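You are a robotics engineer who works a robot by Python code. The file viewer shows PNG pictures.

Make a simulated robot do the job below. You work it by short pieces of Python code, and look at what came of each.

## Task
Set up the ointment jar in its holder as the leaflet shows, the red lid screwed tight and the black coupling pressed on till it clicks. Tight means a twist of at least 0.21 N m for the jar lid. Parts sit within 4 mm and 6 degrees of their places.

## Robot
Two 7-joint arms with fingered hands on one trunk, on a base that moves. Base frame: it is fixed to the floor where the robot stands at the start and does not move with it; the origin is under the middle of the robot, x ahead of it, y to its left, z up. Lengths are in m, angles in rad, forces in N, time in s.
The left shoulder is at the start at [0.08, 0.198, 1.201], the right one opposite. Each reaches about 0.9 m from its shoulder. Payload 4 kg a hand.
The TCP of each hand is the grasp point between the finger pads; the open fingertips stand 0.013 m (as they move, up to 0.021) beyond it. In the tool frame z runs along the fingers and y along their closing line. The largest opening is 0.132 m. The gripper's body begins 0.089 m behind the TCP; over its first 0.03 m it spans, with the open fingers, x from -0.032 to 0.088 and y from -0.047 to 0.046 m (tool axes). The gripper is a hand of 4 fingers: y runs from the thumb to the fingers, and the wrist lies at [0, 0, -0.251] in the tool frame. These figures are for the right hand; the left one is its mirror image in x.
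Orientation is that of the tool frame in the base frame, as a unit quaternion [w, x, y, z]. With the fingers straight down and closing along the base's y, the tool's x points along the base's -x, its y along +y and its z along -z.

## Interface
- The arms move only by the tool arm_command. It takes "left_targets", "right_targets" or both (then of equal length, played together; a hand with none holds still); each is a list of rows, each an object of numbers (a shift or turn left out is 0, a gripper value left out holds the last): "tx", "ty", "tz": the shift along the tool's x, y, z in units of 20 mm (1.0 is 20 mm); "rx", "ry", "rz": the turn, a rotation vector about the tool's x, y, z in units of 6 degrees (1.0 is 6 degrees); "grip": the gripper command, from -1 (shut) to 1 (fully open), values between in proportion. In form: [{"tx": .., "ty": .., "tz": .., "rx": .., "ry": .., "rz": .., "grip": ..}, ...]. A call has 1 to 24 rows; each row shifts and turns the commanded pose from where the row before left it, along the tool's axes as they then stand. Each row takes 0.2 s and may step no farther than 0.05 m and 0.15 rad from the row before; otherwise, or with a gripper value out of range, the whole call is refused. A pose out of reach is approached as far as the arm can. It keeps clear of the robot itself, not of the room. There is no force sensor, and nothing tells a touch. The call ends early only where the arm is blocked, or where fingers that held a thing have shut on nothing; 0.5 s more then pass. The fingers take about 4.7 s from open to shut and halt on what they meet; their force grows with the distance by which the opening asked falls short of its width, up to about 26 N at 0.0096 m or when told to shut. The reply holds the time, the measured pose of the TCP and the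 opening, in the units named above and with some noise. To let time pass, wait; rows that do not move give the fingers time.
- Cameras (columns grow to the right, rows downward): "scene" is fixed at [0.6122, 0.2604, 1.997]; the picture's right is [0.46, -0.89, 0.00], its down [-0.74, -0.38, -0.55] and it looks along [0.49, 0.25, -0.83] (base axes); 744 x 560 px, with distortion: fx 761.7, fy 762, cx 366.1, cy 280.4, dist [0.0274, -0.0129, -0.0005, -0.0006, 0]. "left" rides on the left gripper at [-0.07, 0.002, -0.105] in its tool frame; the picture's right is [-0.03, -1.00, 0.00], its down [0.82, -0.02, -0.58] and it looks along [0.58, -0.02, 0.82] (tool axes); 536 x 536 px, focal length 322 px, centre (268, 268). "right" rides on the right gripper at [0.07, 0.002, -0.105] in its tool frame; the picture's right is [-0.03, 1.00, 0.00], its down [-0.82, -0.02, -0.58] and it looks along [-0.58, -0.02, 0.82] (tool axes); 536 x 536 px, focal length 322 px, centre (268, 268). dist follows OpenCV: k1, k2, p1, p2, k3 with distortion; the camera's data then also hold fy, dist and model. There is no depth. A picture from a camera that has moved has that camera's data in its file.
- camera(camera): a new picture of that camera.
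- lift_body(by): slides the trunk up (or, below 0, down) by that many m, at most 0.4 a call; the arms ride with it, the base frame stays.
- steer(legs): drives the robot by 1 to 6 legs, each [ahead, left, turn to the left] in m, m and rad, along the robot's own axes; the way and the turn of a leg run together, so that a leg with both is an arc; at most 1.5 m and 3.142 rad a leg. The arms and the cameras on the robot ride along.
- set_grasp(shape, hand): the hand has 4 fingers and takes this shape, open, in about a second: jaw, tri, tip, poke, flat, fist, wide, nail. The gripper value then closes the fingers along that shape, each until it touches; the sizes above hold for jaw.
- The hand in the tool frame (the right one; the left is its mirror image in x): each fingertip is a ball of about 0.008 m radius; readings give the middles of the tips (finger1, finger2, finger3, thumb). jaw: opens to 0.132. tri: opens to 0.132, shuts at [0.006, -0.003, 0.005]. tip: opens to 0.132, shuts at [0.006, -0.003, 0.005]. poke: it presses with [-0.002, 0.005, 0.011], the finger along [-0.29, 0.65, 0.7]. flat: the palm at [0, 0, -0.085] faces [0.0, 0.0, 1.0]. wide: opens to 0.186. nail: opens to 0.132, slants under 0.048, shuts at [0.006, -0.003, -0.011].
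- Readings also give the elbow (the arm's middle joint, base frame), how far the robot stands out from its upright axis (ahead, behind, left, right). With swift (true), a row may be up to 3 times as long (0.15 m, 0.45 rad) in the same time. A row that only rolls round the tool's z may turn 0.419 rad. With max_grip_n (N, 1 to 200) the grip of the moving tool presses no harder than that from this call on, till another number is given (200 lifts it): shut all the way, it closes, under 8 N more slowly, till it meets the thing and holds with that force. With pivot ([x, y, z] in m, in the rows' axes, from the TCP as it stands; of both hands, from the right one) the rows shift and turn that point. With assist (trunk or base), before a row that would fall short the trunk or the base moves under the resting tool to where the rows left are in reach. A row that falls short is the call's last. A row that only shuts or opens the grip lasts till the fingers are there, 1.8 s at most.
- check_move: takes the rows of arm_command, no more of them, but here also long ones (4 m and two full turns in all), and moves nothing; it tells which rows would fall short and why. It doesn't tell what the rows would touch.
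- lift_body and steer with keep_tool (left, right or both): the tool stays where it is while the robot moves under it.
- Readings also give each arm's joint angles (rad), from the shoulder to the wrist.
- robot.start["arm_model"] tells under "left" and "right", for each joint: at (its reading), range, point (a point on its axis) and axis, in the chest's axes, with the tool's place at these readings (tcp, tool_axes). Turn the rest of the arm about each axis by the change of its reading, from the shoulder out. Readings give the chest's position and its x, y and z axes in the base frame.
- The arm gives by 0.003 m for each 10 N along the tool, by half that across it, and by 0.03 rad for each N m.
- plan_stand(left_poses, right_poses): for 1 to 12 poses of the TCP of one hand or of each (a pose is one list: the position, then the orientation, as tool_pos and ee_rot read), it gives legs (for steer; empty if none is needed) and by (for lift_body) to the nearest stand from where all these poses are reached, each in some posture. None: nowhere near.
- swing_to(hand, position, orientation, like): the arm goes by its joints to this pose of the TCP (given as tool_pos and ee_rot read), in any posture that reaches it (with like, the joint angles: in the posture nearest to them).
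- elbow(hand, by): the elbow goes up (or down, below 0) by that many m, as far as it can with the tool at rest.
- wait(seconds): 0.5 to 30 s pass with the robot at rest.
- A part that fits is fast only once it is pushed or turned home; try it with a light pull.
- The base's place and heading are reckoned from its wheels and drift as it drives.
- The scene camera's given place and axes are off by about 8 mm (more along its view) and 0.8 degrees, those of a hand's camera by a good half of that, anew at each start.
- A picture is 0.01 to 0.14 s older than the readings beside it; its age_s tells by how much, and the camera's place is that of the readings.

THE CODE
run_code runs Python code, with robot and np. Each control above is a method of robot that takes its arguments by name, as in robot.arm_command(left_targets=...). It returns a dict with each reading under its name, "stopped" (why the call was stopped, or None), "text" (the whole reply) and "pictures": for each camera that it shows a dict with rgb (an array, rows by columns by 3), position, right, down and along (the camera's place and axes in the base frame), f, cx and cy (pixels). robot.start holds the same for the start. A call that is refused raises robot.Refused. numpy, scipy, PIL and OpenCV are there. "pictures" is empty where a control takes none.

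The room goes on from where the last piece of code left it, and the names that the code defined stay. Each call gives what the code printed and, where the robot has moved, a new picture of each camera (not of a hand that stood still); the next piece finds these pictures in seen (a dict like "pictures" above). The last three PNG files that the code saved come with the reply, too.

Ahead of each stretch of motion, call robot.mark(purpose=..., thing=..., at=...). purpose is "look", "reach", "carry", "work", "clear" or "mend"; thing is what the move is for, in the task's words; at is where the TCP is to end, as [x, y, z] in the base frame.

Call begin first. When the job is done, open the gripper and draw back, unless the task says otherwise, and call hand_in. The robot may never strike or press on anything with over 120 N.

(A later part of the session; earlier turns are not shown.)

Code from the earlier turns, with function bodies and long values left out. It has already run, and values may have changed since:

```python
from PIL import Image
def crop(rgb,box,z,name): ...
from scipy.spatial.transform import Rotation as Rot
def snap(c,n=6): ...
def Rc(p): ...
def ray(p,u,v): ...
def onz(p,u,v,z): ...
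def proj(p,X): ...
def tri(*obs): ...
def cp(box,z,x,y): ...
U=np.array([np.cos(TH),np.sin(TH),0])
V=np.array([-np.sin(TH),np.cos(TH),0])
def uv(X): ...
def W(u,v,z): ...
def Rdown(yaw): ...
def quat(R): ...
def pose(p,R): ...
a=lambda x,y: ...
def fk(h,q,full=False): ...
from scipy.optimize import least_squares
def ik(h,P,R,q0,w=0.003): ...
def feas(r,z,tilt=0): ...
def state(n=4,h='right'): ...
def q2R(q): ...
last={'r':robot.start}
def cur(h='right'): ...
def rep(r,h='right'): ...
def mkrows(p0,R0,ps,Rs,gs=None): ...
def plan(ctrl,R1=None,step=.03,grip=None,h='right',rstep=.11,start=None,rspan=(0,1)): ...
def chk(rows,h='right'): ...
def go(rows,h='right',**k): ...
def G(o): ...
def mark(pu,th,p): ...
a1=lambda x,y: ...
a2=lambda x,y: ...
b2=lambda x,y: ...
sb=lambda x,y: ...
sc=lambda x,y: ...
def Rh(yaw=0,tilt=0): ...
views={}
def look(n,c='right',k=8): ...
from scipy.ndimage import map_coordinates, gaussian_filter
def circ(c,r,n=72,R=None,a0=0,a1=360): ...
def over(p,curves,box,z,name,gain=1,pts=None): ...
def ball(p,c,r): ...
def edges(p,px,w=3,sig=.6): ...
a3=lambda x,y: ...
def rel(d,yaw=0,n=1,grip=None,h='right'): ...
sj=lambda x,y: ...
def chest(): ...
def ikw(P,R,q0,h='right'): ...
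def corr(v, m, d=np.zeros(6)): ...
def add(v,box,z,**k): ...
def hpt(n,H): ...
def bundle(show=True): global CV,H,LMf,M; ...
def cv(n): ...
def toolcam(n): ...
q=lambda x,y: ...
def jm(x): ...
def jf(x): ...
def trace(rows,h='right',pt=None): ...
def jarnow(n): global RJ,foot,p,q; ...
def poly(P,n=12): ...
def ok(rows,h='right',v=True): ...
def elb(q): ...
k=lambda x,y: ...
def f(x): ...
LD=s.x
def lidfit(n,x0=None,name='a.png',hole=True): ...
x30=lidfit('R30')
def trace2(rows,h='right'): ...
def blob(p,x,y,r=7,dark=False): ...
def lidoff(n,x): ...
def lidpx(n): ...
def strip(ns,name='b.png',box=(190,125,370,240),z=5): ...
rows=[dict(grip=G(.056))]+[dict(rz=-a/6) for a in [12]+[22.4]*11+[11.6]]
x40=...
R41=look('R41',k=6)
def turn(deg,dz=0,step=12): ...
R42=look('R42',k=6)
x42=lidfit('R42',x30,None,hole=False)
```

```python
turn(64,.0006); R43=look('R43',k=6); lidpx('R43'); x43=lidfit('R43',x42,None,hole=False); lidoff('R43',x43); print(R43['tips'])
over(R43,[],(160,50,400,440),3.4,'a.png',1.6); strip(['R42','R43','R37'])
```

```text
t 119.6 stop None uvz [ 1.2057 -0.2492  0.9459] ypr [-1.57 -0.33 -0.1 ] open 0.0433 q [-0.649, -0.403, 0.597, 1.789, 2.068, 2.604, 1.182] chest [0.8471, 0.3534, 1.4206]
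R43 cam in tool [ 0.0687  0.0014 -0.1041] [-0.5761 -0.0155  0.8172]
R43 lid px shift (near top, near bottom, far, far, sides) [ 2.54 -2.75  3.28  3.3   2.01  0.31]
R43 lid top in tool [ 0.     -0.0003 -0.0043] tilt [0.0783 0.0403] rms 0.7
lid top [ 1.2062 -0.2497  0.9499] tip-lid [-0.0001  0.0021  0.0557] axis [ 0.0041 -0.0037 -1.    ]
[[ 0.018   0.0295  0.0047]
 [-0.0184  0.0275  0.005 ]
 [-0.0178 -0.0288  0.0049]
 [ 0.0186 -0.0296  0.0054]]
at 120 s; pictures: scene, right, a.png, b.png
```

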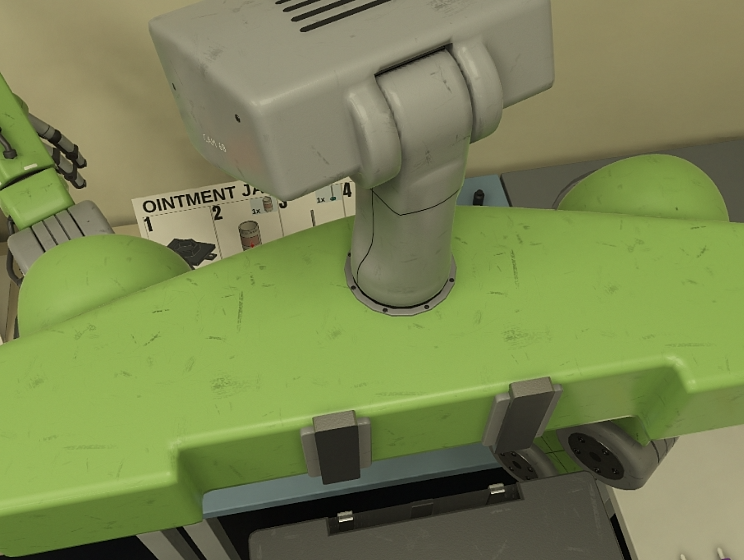

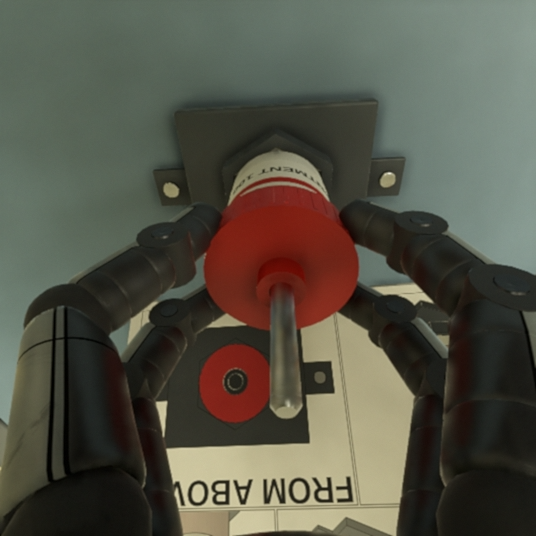

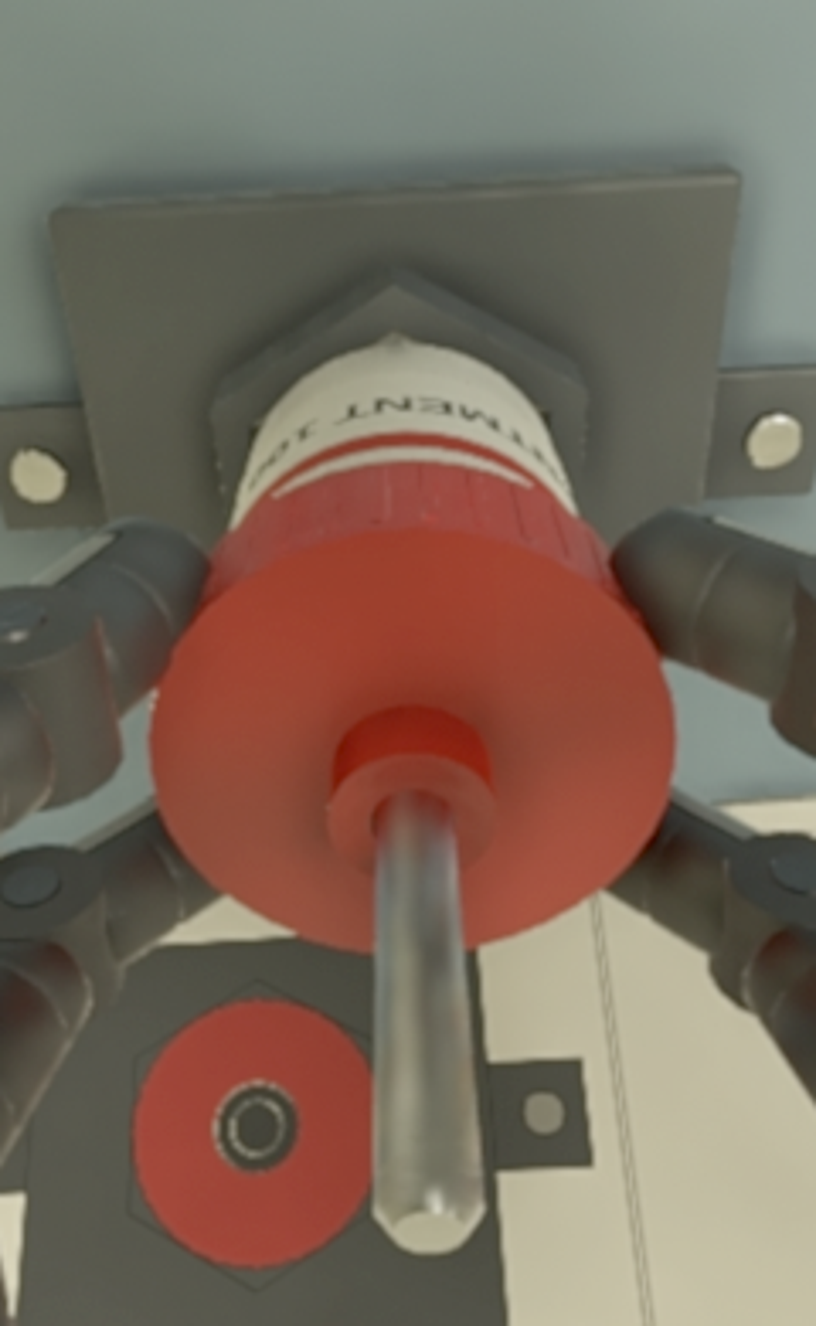

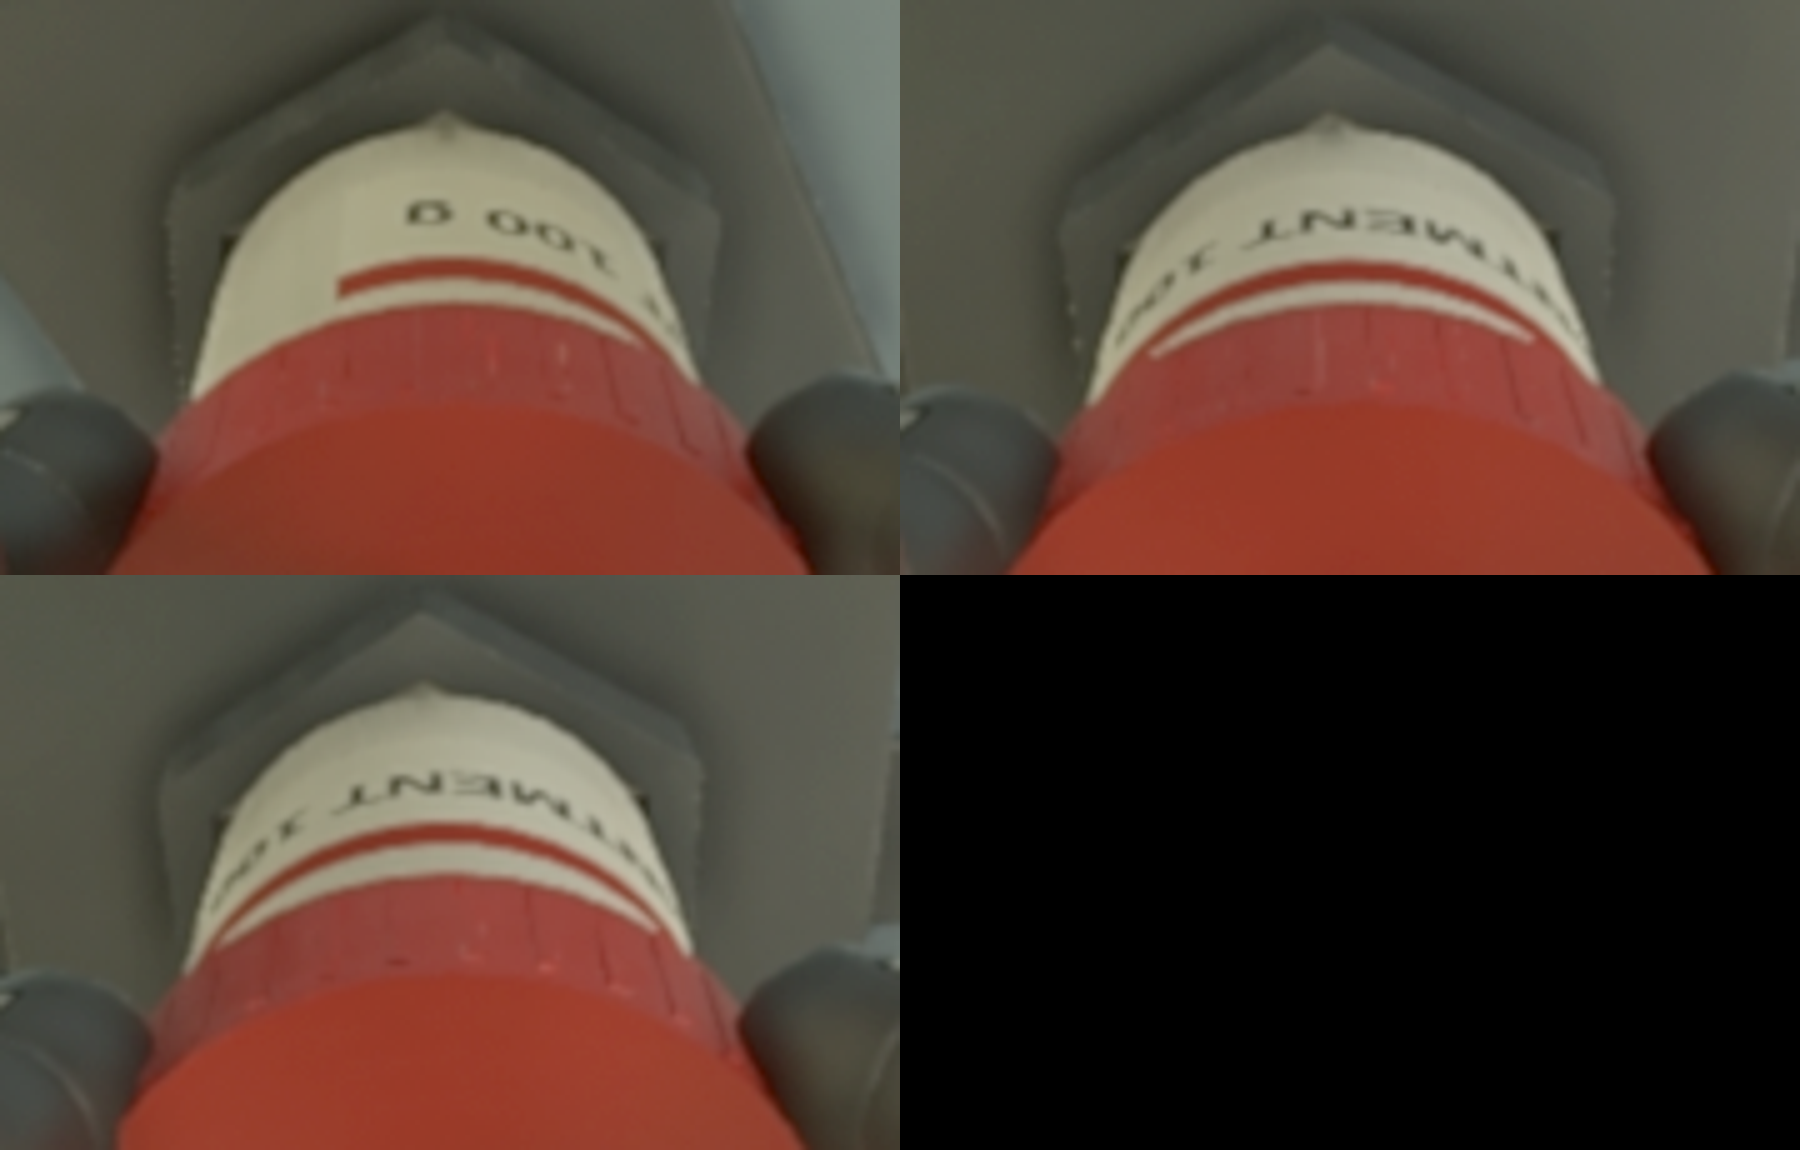

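```python
turn(49.5,.0004); R44=look('R44',k=6); lidpx('R44'); x44=lidfit('R44',x42,None,hole=False); lidoff('R44',x44); print(R44['tips'])
over(R44,[],(160,50,400,440),3.4,'a.png',1.6); strip(['R43','R44','R38'])
```

```text
t 121.3 stop None uvz [ 1.2064 -0.247   0.9454] ypr [-51.12  -0.21   0.14] open 0.0433 q [-0.648, -0.309, 0.428, 1.895, 1.995, 2.693, 1.969] chest [0.8472, 0.3534, 1.4206]
R44 cam in tool [ 0.0691  0.0007 -0.1054] [-0.577  -0.0153  0.8166]
R44 lid px shift (near top, near bottom, far, far, sides) [ 2.76 -3.8   3.48  2.62  2.68  0.37]
R44 lid top in tool [ 0.0003 -0.0002 -0.0046] tilt [-0.1399  0.585 ] rms 0.74
lid top [ 1.2059 -0.2476  0.9504] tip-lid [ 0.0002 -0.      0.0552] axis [-0.0011  0.0078 -1.    ]
[[ 0.018   0.0295  0.0047]
 [-0.018   0.0294  0.0059]
 [-0.0178 -0.0288  0.0049]
 [ 0.0186 -0.0296  0.0054]]
at 121 s; pictures: scene, right, a.png, b.png
```

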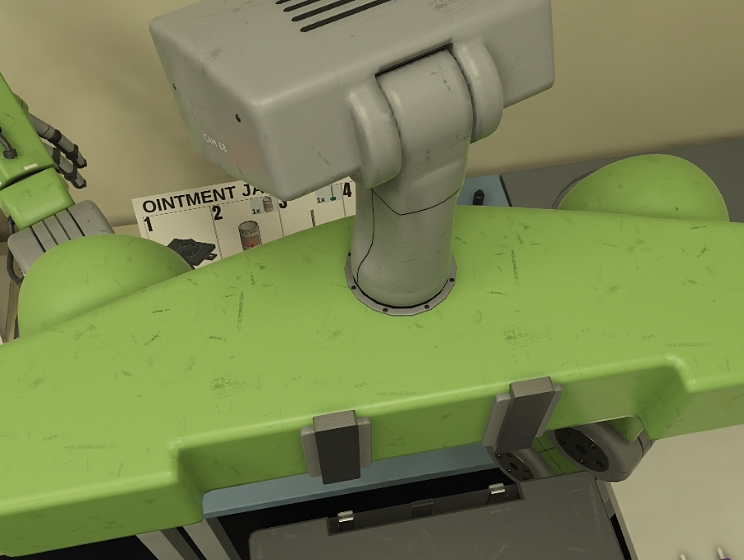

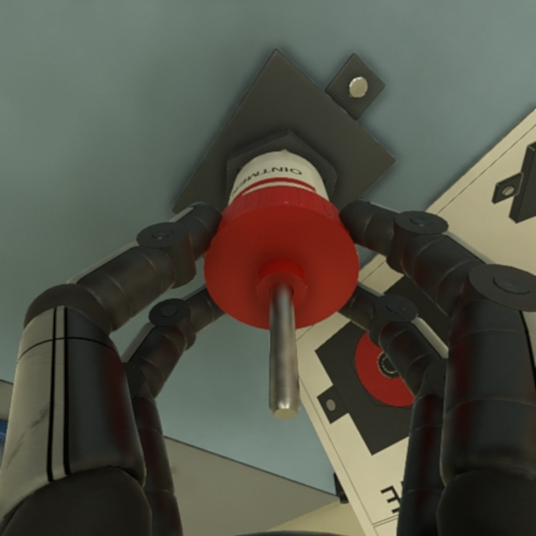

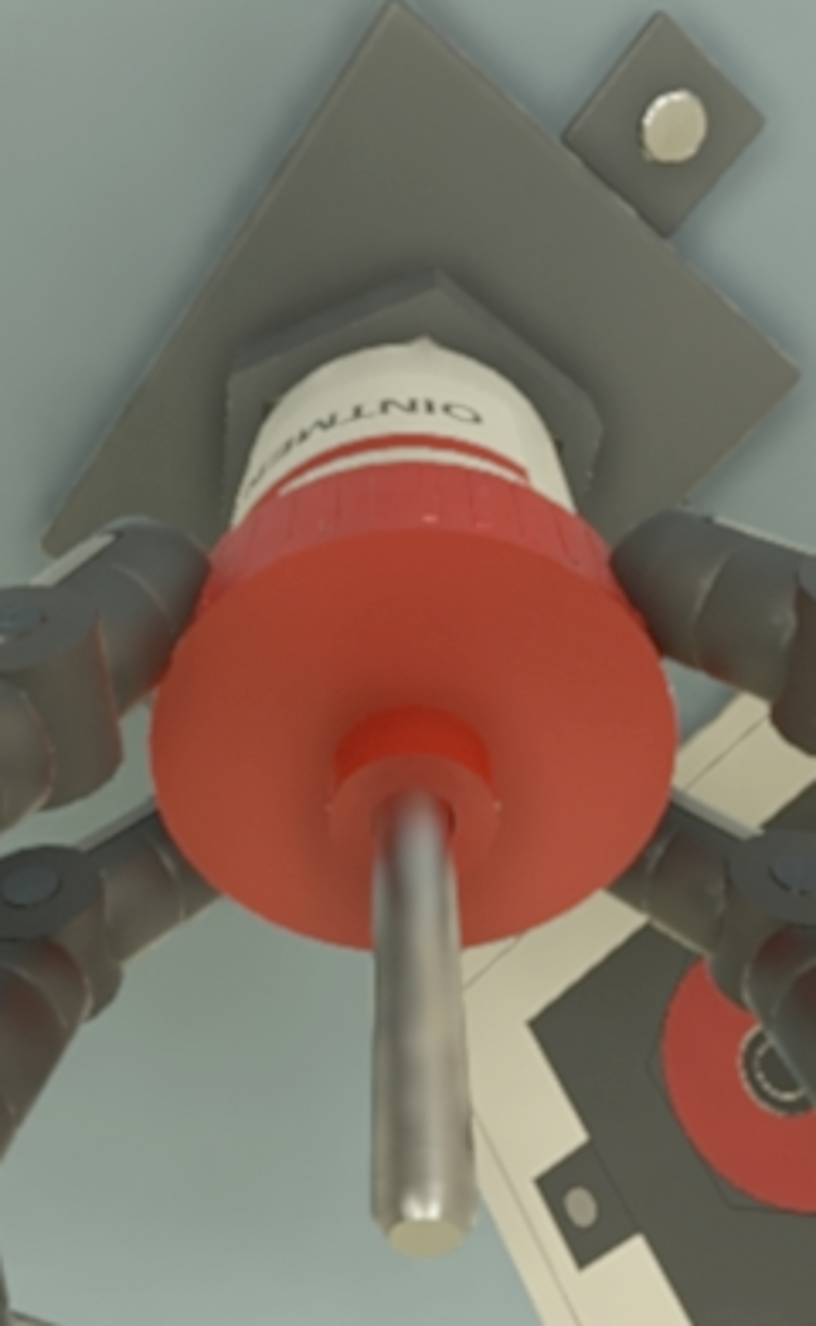

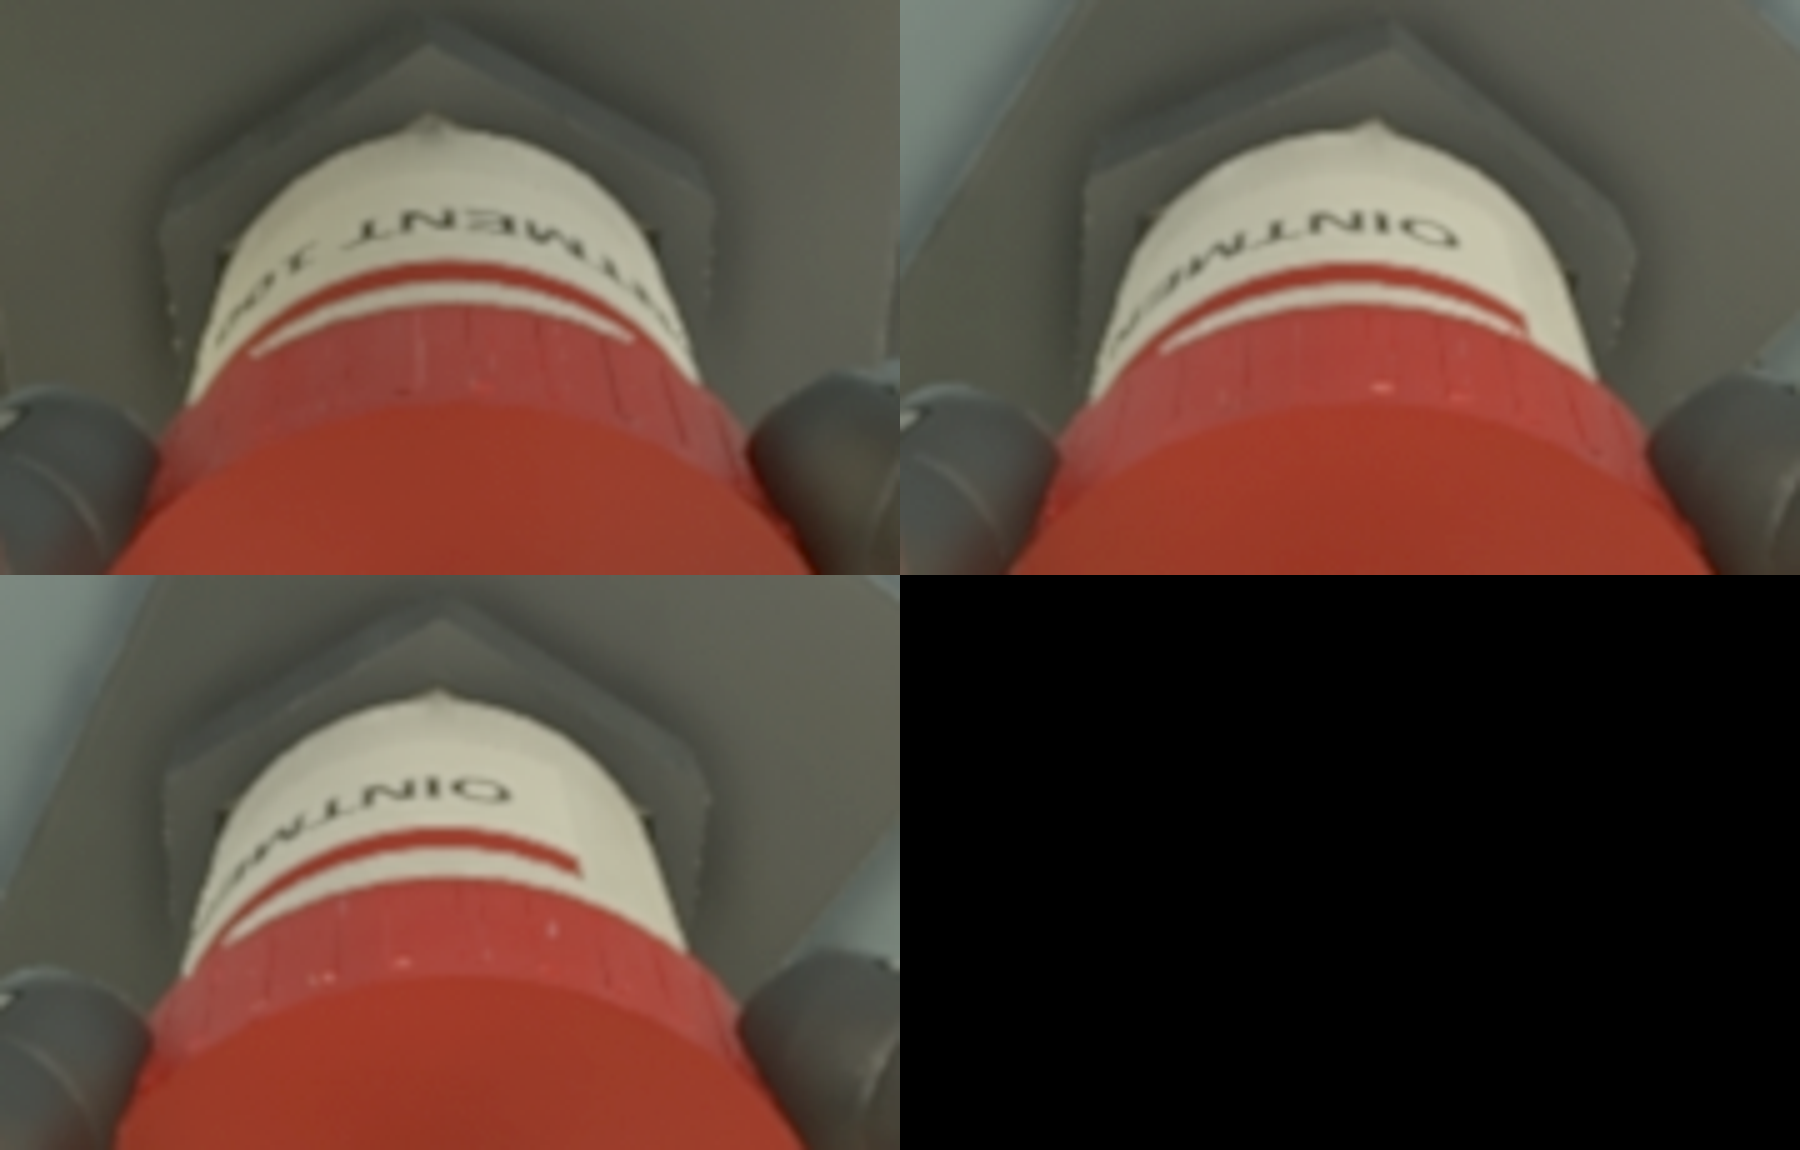

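```python
def gap(n):
    g=views[n]['rgb'][165:200,272:290,1].astype(float).mean(1); y=np.arange(165,200)
    lo=np.median(g[-9:-3]); hi=g[6:14].max(); th=(lo+hi)/2
    cr=[y[i]+(th-g[i])/(g[i+1]-g[i]) for i in range(len(g)-1) if (g[i]-th)*(g[i+1]-th)<0]
    return np.round(cr[-3:],2),round(cr[-1]-cr[-3],2)
for n,a in(('R37',244),('R38',300),('R42',450),('R43',514),('R44',563)): print(n,a,gap(n))
def ribs(ns,name='a.png'):
    out=[]
    for n in ns:
        p=toolcam(n); an=np.radians(np.linspace(-42,42,1260)); zz=np.linspace(.017,.0005,70)
        X=np.array([[x42[0]+LD[1]*np.cos(a),x42[1]+LD[1]*np.sin(a),x42[2]+z] for z in zz for a in an]); px=proj(p,X)
        g=map_coordinates(p['rgb'].astype(float).sum(2),[px[:,1],px[:,0]],order=3).reshape(70,-1); g=g/gaussian_filter(g,(2,60))
        out+=[np.clip(128+(g-1)*1200,0,255),np.zeros((6,1260))]
    Image.fromarray(np.vstack(out).astype(np.uint8)).save(name)
ribs(['R41','R42','R43','R44'])
```

```text
R37 244 (array([174.09, 178.65, 184.24]), np.float64(10.14))
R38 300 (array([175.14, 179.51, 184.8 ]), np.float64(9.66))
R42 450 (array([176.06, 180.72, 184.88]), np.float64(8.82))
R43 514 (array([176.62, 181.29, 184.9 ]), np.float64(8.28))
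R44 563 (array([177.09, 181.64, 185.01]), np.float64(7.92))
at 121 s; pictures: a.png
```

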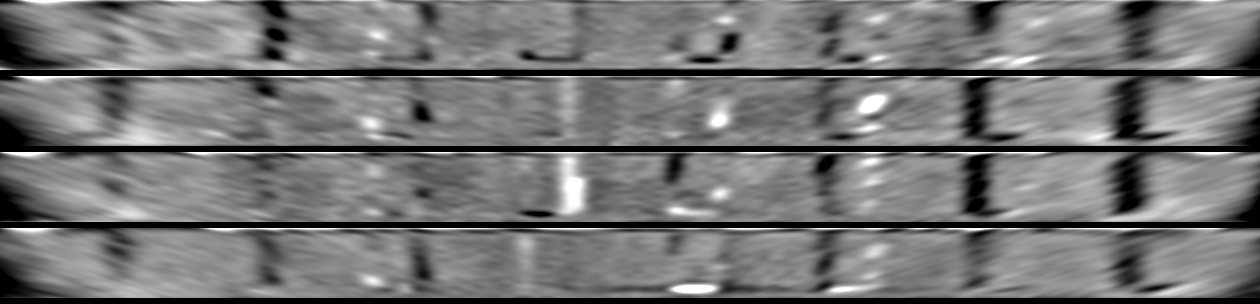

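```python
if ok([dict(rz=55/7/6) for i in range(7)]):
    turn(55,.0004); R45=look('R45',k=6); lidpx('R45'); print(R45['tips'],gap('R45')); lidoff('R45',x42)
    over(R45,[],(160,50,400,440),3.4,'a.png',1.6); strip(['R39','R45']); ribs(['R42','R43','R44','R45'],'c.png')
```

```text
every row is in reach
right fingertips at the last pose, as now bent (base frame): [[1.131, 0.557, 0.939], [1.144, 0.523, 0.939], [1.09, 0.503, 0.939], [1.077, 0.537, 0.939]]
t 123.0 stop None uvz [ 1.2063 -0.2489  0.9439] ypr [-106.32   -0.16   -0.03] open 0.0433 q [-0.646, -0.202, 0.237, 2.005, 1.916, 2.782, 2.852] chest [0.847, 0.3532, 1.4207]
R45 cam in tool [ 0.0686  0.0016 -0.1056] [-0.5765 -0.013   0.817 ]
R45 lid px shift (near top, near bottom, far, far, sides) [3.2  1.7  3.61 2.71 2.49 0.57]
Traceback (most recent call last):
  File "code68", line 3, in <module>
    turn(55,.0004); R45=look('R45',k=6); lidpx('R45'); print(R45['tips'],gap('R45')); lidoff('R45',x42)
                                                                         ~~~^^^^^^^
  File "code67", line 6, in gap
    return np.round(cr[-3:],2),round(cr[-1]-cr[-3],2)
                                            ~~^^^^
IndexError: list index out of range
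at 123 s; pictures: scene, right
```

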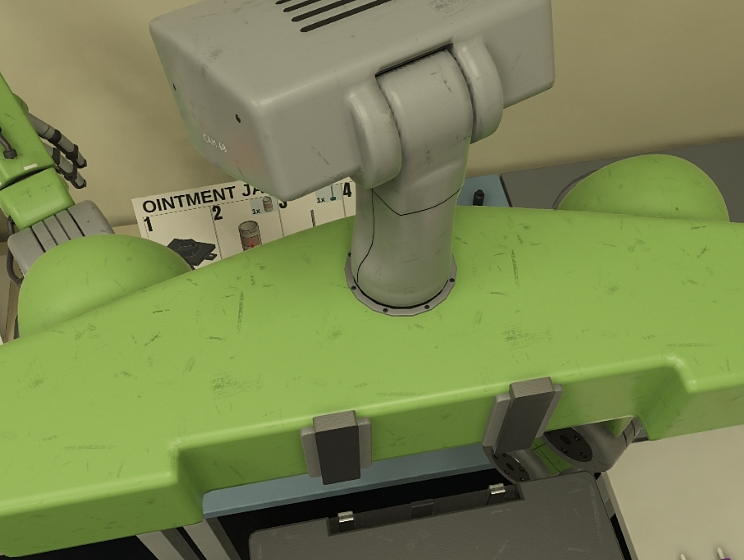

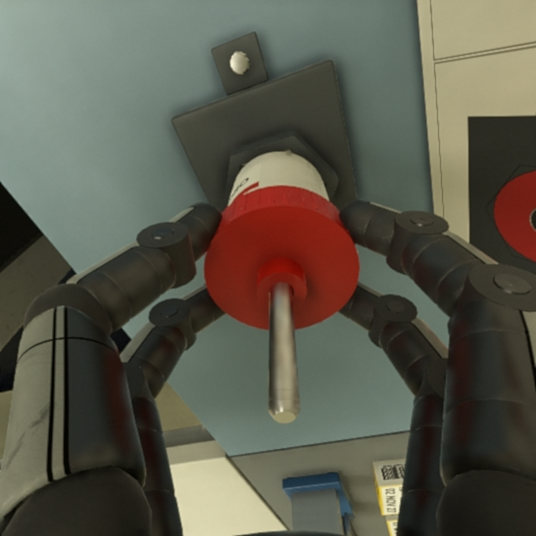

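```python
lidoff('R45',x42); print(R45['tips']); strip(['R39','R45']); ribs(['R42','R43','R44','R45'],'c.png')
```

```text
lid top [ 1.2058 -0.2497  0.9482] tip-lid [0.0004 0.0022 0.0574] axis [-0.0013 -0.0016 -1.    ]
[[ 0.018   0.0295  0.0047]
 [-0.018   0.0294  0.0059]
 [-0.0178 -0.0288  0.0049]
 [ 0.0186 -0.0296  0.0054]]
at 123 s; pictures: b.png, c.png
```

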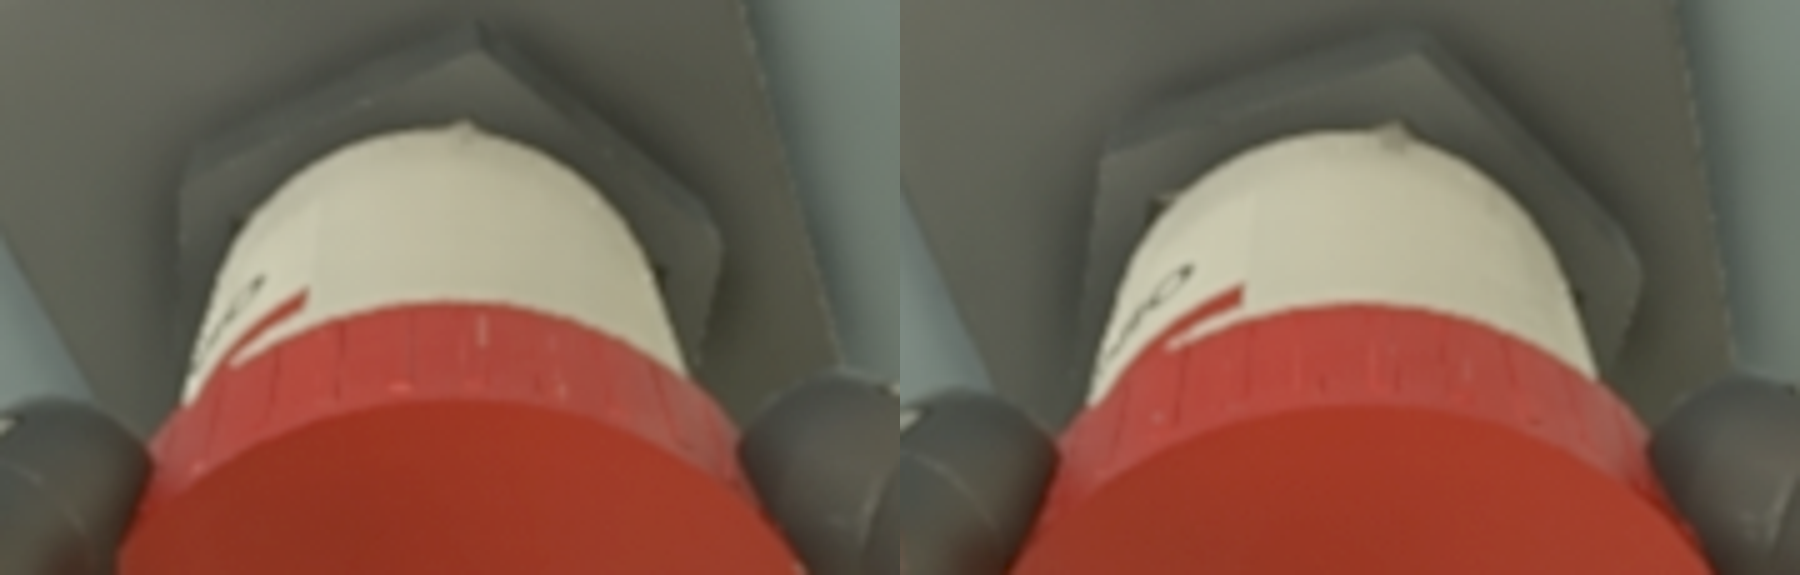

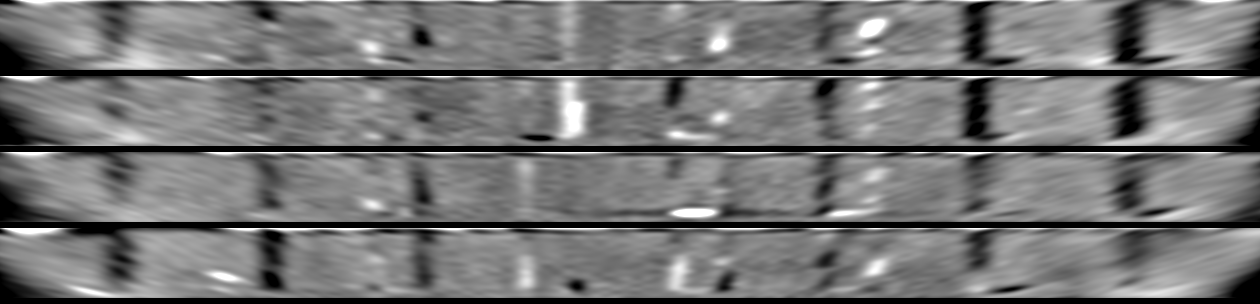

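```python
rows=[dict(grip=G(.055))]+[dict(rz=-a/6) for a in [12]+[22]*9+[12]]
if ok(rows):
    go(rows); R46=look('R46',k=6); x46=lidfit('R46',x40,None,hole=False); lidoff('R46',x46)
    if np.linalg.norm(x46[:2])<.003 and abs(x46[2]+.004)<.004:
        go([dict(tx=x46[0]/.02,ty=(x46[1]+.0002)/.02,tz=(x46[2]+.0036)/.02,grip=G(.051)),dict(grip=G(.0385))])
        R47=look('R47',k=6); lidpx('R47')
        turn(85,.0014); R48=look('R48',k=6); lidpx('R48'); lidoff('R48',x42); print(R48['tips'])
        strip(['R47','R48']); ribs(['R47','R48'],'c.png'); print(gap('R48'))
```

```text
every row is in reach
right fingertips at the last pose, as now bent (base frame): [[1.113, 0.496, 0.938], [1.081, 0.512, 0.938], [1.108, 0.564, 0.939], [1.141, 0.547, 0.939]]
t 126.7 stop None uvz [ 1.2052 -0.2472  0.9439] ypr [115.97  -0.22   0.05] open 0.0554 q [-0.644, -0.574, 0.888, 1.583, 2.215, 2.428, -0.737] chest [0.8471, 0.3532, 1.4206]
R46 cam in tool [ 0.0707  0.002  -0.1034] [-0.578  -0.0169  0.8158]
R46 lid top in tool [ 0.0004 -0.0011 -0.0054] tilt [-0.005   0.2006] rms 0.47
lid top [ 1.2064 -0.2475  0.9487] tip-lid [-0.0002 -0.      0.0569] axis [ 0.0005  0.0011 -1.    ]
t 128.1 stop None uvz [ 1.2065 -0.2481  0.9457] ypr [115.83  -0.36  -0.03] open 0.0434 q [-0.642, -0.574, 0.894, 1.58, 2.21, 2.435, -0.74] chest [0.8472, 0.3533, 1.4206]
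R47 cam in tool [ 0.0688  0.0026 -0.1036] [-0.5774 -0.0167  0.8164]
R47 lid px shift (near top, near bottom, far, far, sides) [ 2.03  2.33  2.81  2.24  1.32 -0.28]
t 130.7 stop None uvz [ 1.2061 -0.2478  0.9442] ypr [30.63 -0.16  0.03] open 0.0435 q [-0.646, -0.419, 0.623, 1.765, 2.094, 2.578, 0.637] chest [0.8472, 0.3532, 1.4207]
R48 cam in tool [ 0.0697  0.0008 -0.1037] [-0.5775 -0.0151  0.8162]
R48 lid px shift (near top, near bottom, far, far, sides) [ 2.58 -3.55  2.66  2.27  1.19 -0.32]
lid top [ 1.2068 -0.2482  0.9475] tip-lid [-0.0006  0.0006  0.058 ] axis [ 0.0032 -0.0004 -1.    ]
[[ 0.0186  0.0291  0.0052]
 [-0.0184  0.0279  0.0055]
 [-0.0178 -0.0291  0.0053]
 [ 0.0197 -0.0297  0.0048]]
(array([177.5 , 182.35, 184.72]), np.float64(7.22))
at 131 s; pictures: scene, right, b.png, c.png
```

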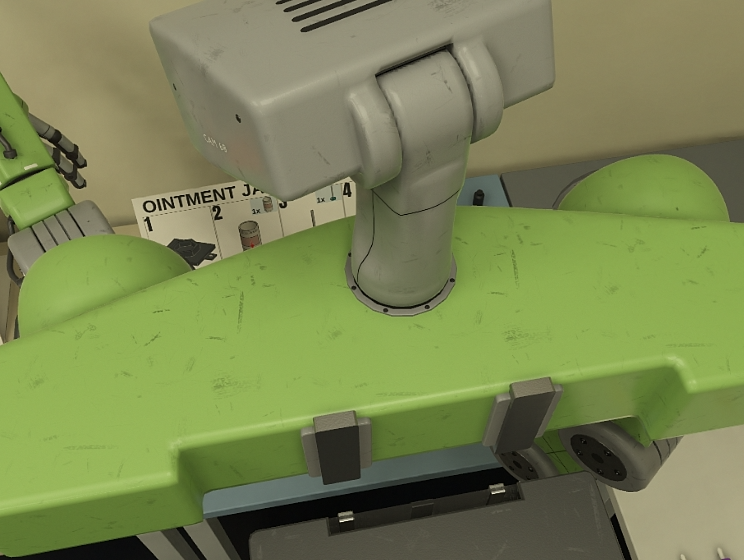

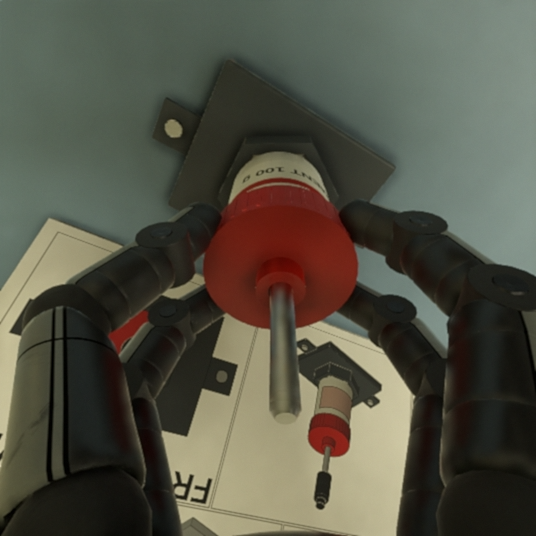

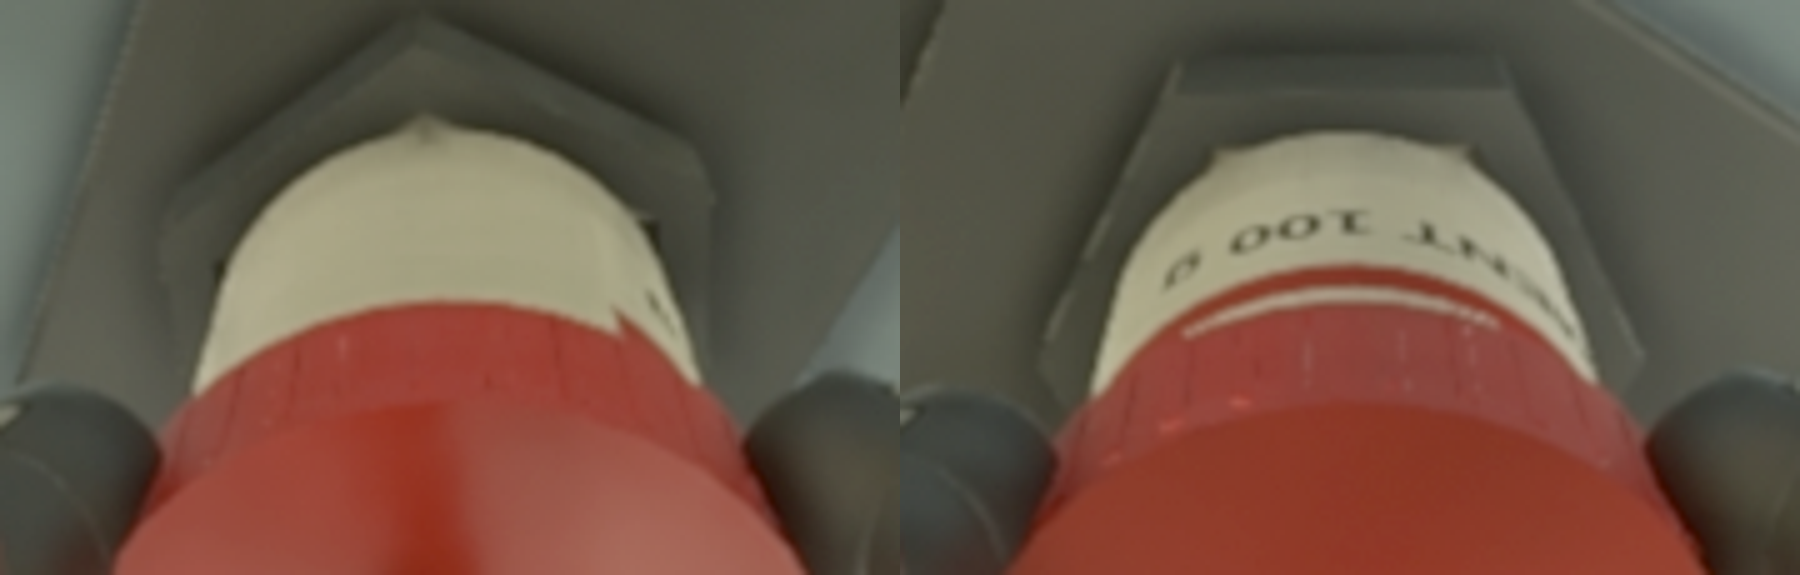

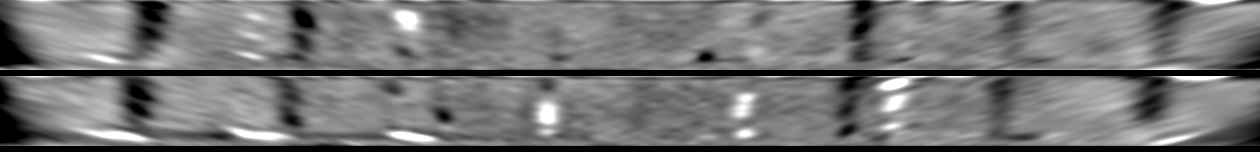

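```python
turn(35,.0002); R49=look('R49',k=6); lidpx('R49'); lidoff('R49',x42); print(R49['tips'])
strip(['R43','R49']); ribs(['R47','R48','R49'],'c.png'); print(gap('R49'))
```

```text
t 132.1 stop None uvz [ 1.2073 -0.2476  0.9439] ypr [-3.02 -0.43  0.23] open 0.0442 q [-0.644, -0.354, 0.506, 1.841, 2.051, 2.628, 1.182] chest [0.8486, 0.3536, 1.4204]
R49 cam in tool [ 0.0681  0.001  -0.1052] [-0.5771 -0.0175  0.8165]
R49 lid px shift (near top, near bottom, far, far, sides) [-2.23 -4.09  0.66  1.74  2.09  0.28]
lid top [ 1.2085 -0.2484  0.948 ] tip-lid [-0.0023  0.0008  0.0576] axis [ 0.0071  0.0013 -1.    ]
[[ 0.0186  0.0291  0.0052]
 [-0.0176  0.0274  0.0059]
 [-0.0174 -0.0273  0.0037]
 [ 0.0186 -0.0293  0.005 ]]
(array([173.88, 178.53, 180.1 ]), np.float64(6.22))
at 132 s; pictures: scene, right, b.png, c.png
```

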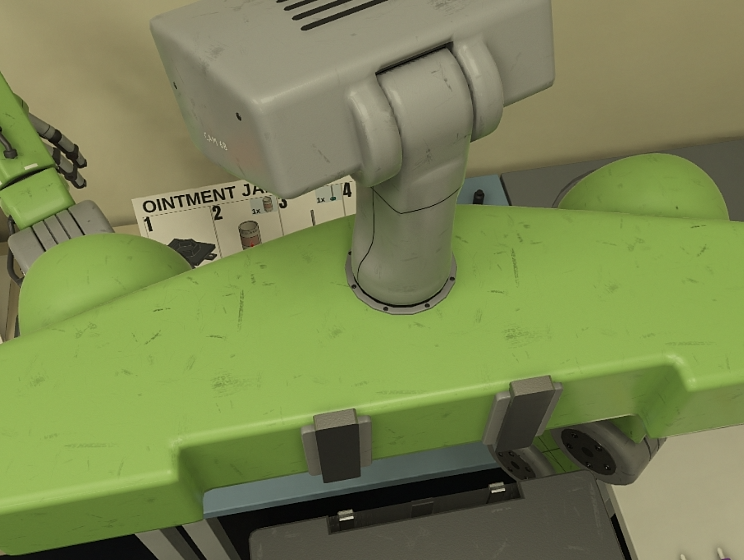

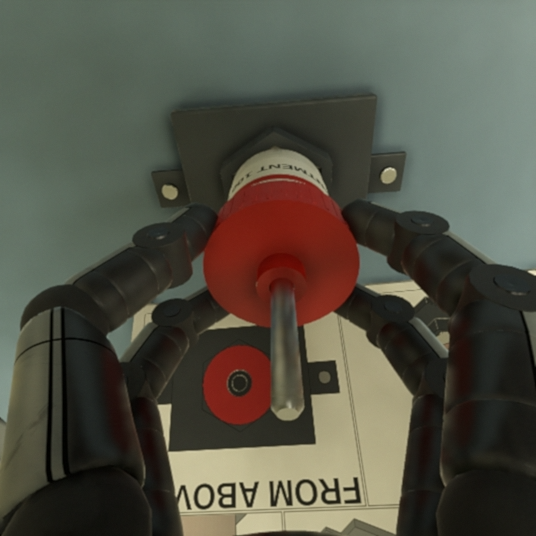

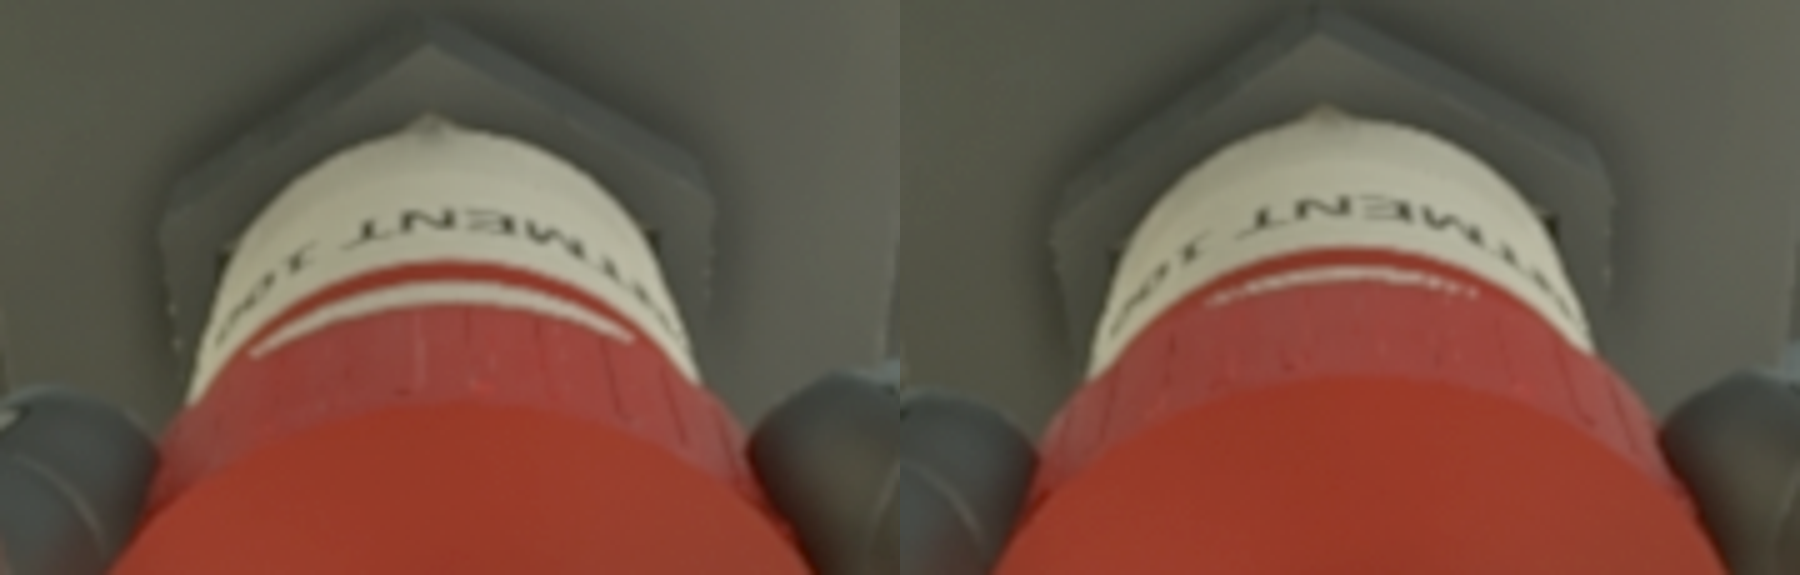

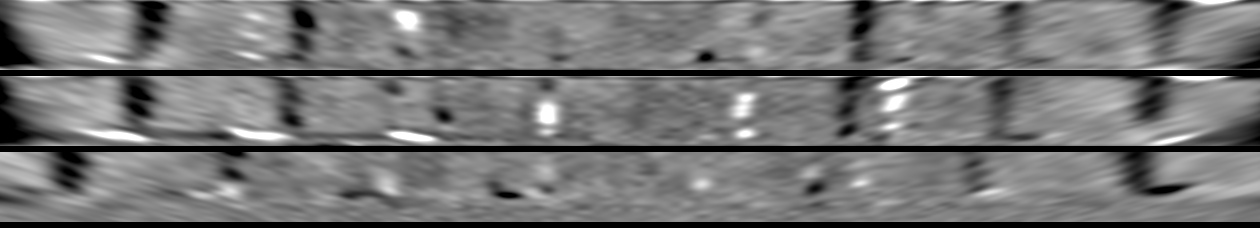

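```python
def camyaw(n,pts):
    p=toolcam(n); obs=np.array([cp((0,0),1,*blob(views[n],x,y,r)) for _,x,y,r in pts]); X=np.array([q[0] for q in pts]); P=cv(n)
    def f(d):
        R=Rot.from_rotvec(d[3:]).as_matrix()@P['R']; return np.r_[(proj(p,(X-P['tcp']-d[:3])@R)-obs).ravel()/.3,d/[.001,.001,.001,.003,.003,.1]]
    s=least_squares(f,np.zeros(6),x_scale=.001); R=Rot.from_rotvec(s.x[3:]).as_matrix()@P['R']
    return np.degrees(np.arctan2(-R[:,0]@V,-R[:,0]@U)),uv(P['tcp']+s.x[:3])
sr,sl=hpt('sr',H),hpt('sl',H)
a37=camyaw('R37',[(sr,171,188,12),(sl,384,178,12)]);a43=camyaw('R43',[(sr,171,190,12),(sl,388,180,12)]); a49=camyaw('R49',[(sr,170,192,12),(sl,389,176,12)])
print(a37,a43,a49)
print('free check: commanded 0.0, seen',a43[0]-a37[0]); lag=(a49[0]-a43[0])+2.5; print('lag deg',lag,'torque',np.radians(lag)/.03)
```

```text
(np.float64(-1.6141947654891187), array([ 1.2067, -0.247 ,  0.9486])) (np.float64(-1.503934429169469), array([ 1.2066, -0.2478,  0.9452])) (np.float64(-3.0441604208359507), array([ 1.2079, -0.2478,  0.9434]))
free check: commanded 0.0, seen 0.11026033631964971
lag deg 0.9597740083335182 torque 0.558373884016113
at 132 s; pictures: none, as the robot has not moved
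```

```python
turn(5); R50=look('R50',k=6); lidpx('R50'); print(R50['tips'])
P=cv('R50'); s_=proj(P,np.array([sr,sl])); a50=camyaw('R50',[(sr,*s_[0],12),(sl,*s_[1],12)]); lag=(a50[0]-a43[0])+7.5; print(a50,'lag',lag,np.radians(lag)/.03)
x42=lidfit('R50',[.002,0,-.005,0,0],None,hole=False)
strip(['R49','R50']); ribs(['R49','R50'],'c.png'); print(gap('R50'))
```

```text
t 132.9 stop None uvz [ 1.207  -0.2473  0.9448] ypr [-7.67 -0.22 -0.06] open 0.0434 q [-0.649, -0.347, 0.497, 1.847, 2.035, 2.646, 1.251] chest [0.8484, 0.3536, 1.4205]
R50 cam in tool [ 0.0698  0.0009 -0.1038] [-0.5784 -0.0136  0.8157]
R50 lid px shift (near top, near bottom, far, far, sides) [ 1.26 -3.85  2.7   2.51  1.01 -0.75]
[[ 0.0181  0.0283  0.005 ]
 [-0.0185  0.0282  0.0044]
 [-0.0179 -0.028   0.0053]
 [ 0.0181 -0.0293  0.0054]]
(np.float64(-7.574162279982018), array([ 1.2068, -0.2474,  0.9435])) lag 1.4297721491874507 0.8318077185545527
R50 lid top in tool [ 0.001  -0.0007 -0.0048] tilt [-0.2881  0.6208] rms 0.66
(array([177.06, 181.74, 183.68]), np.float64(6.62))
at 133 s; pictures: scene, right, b.png, c.png
```

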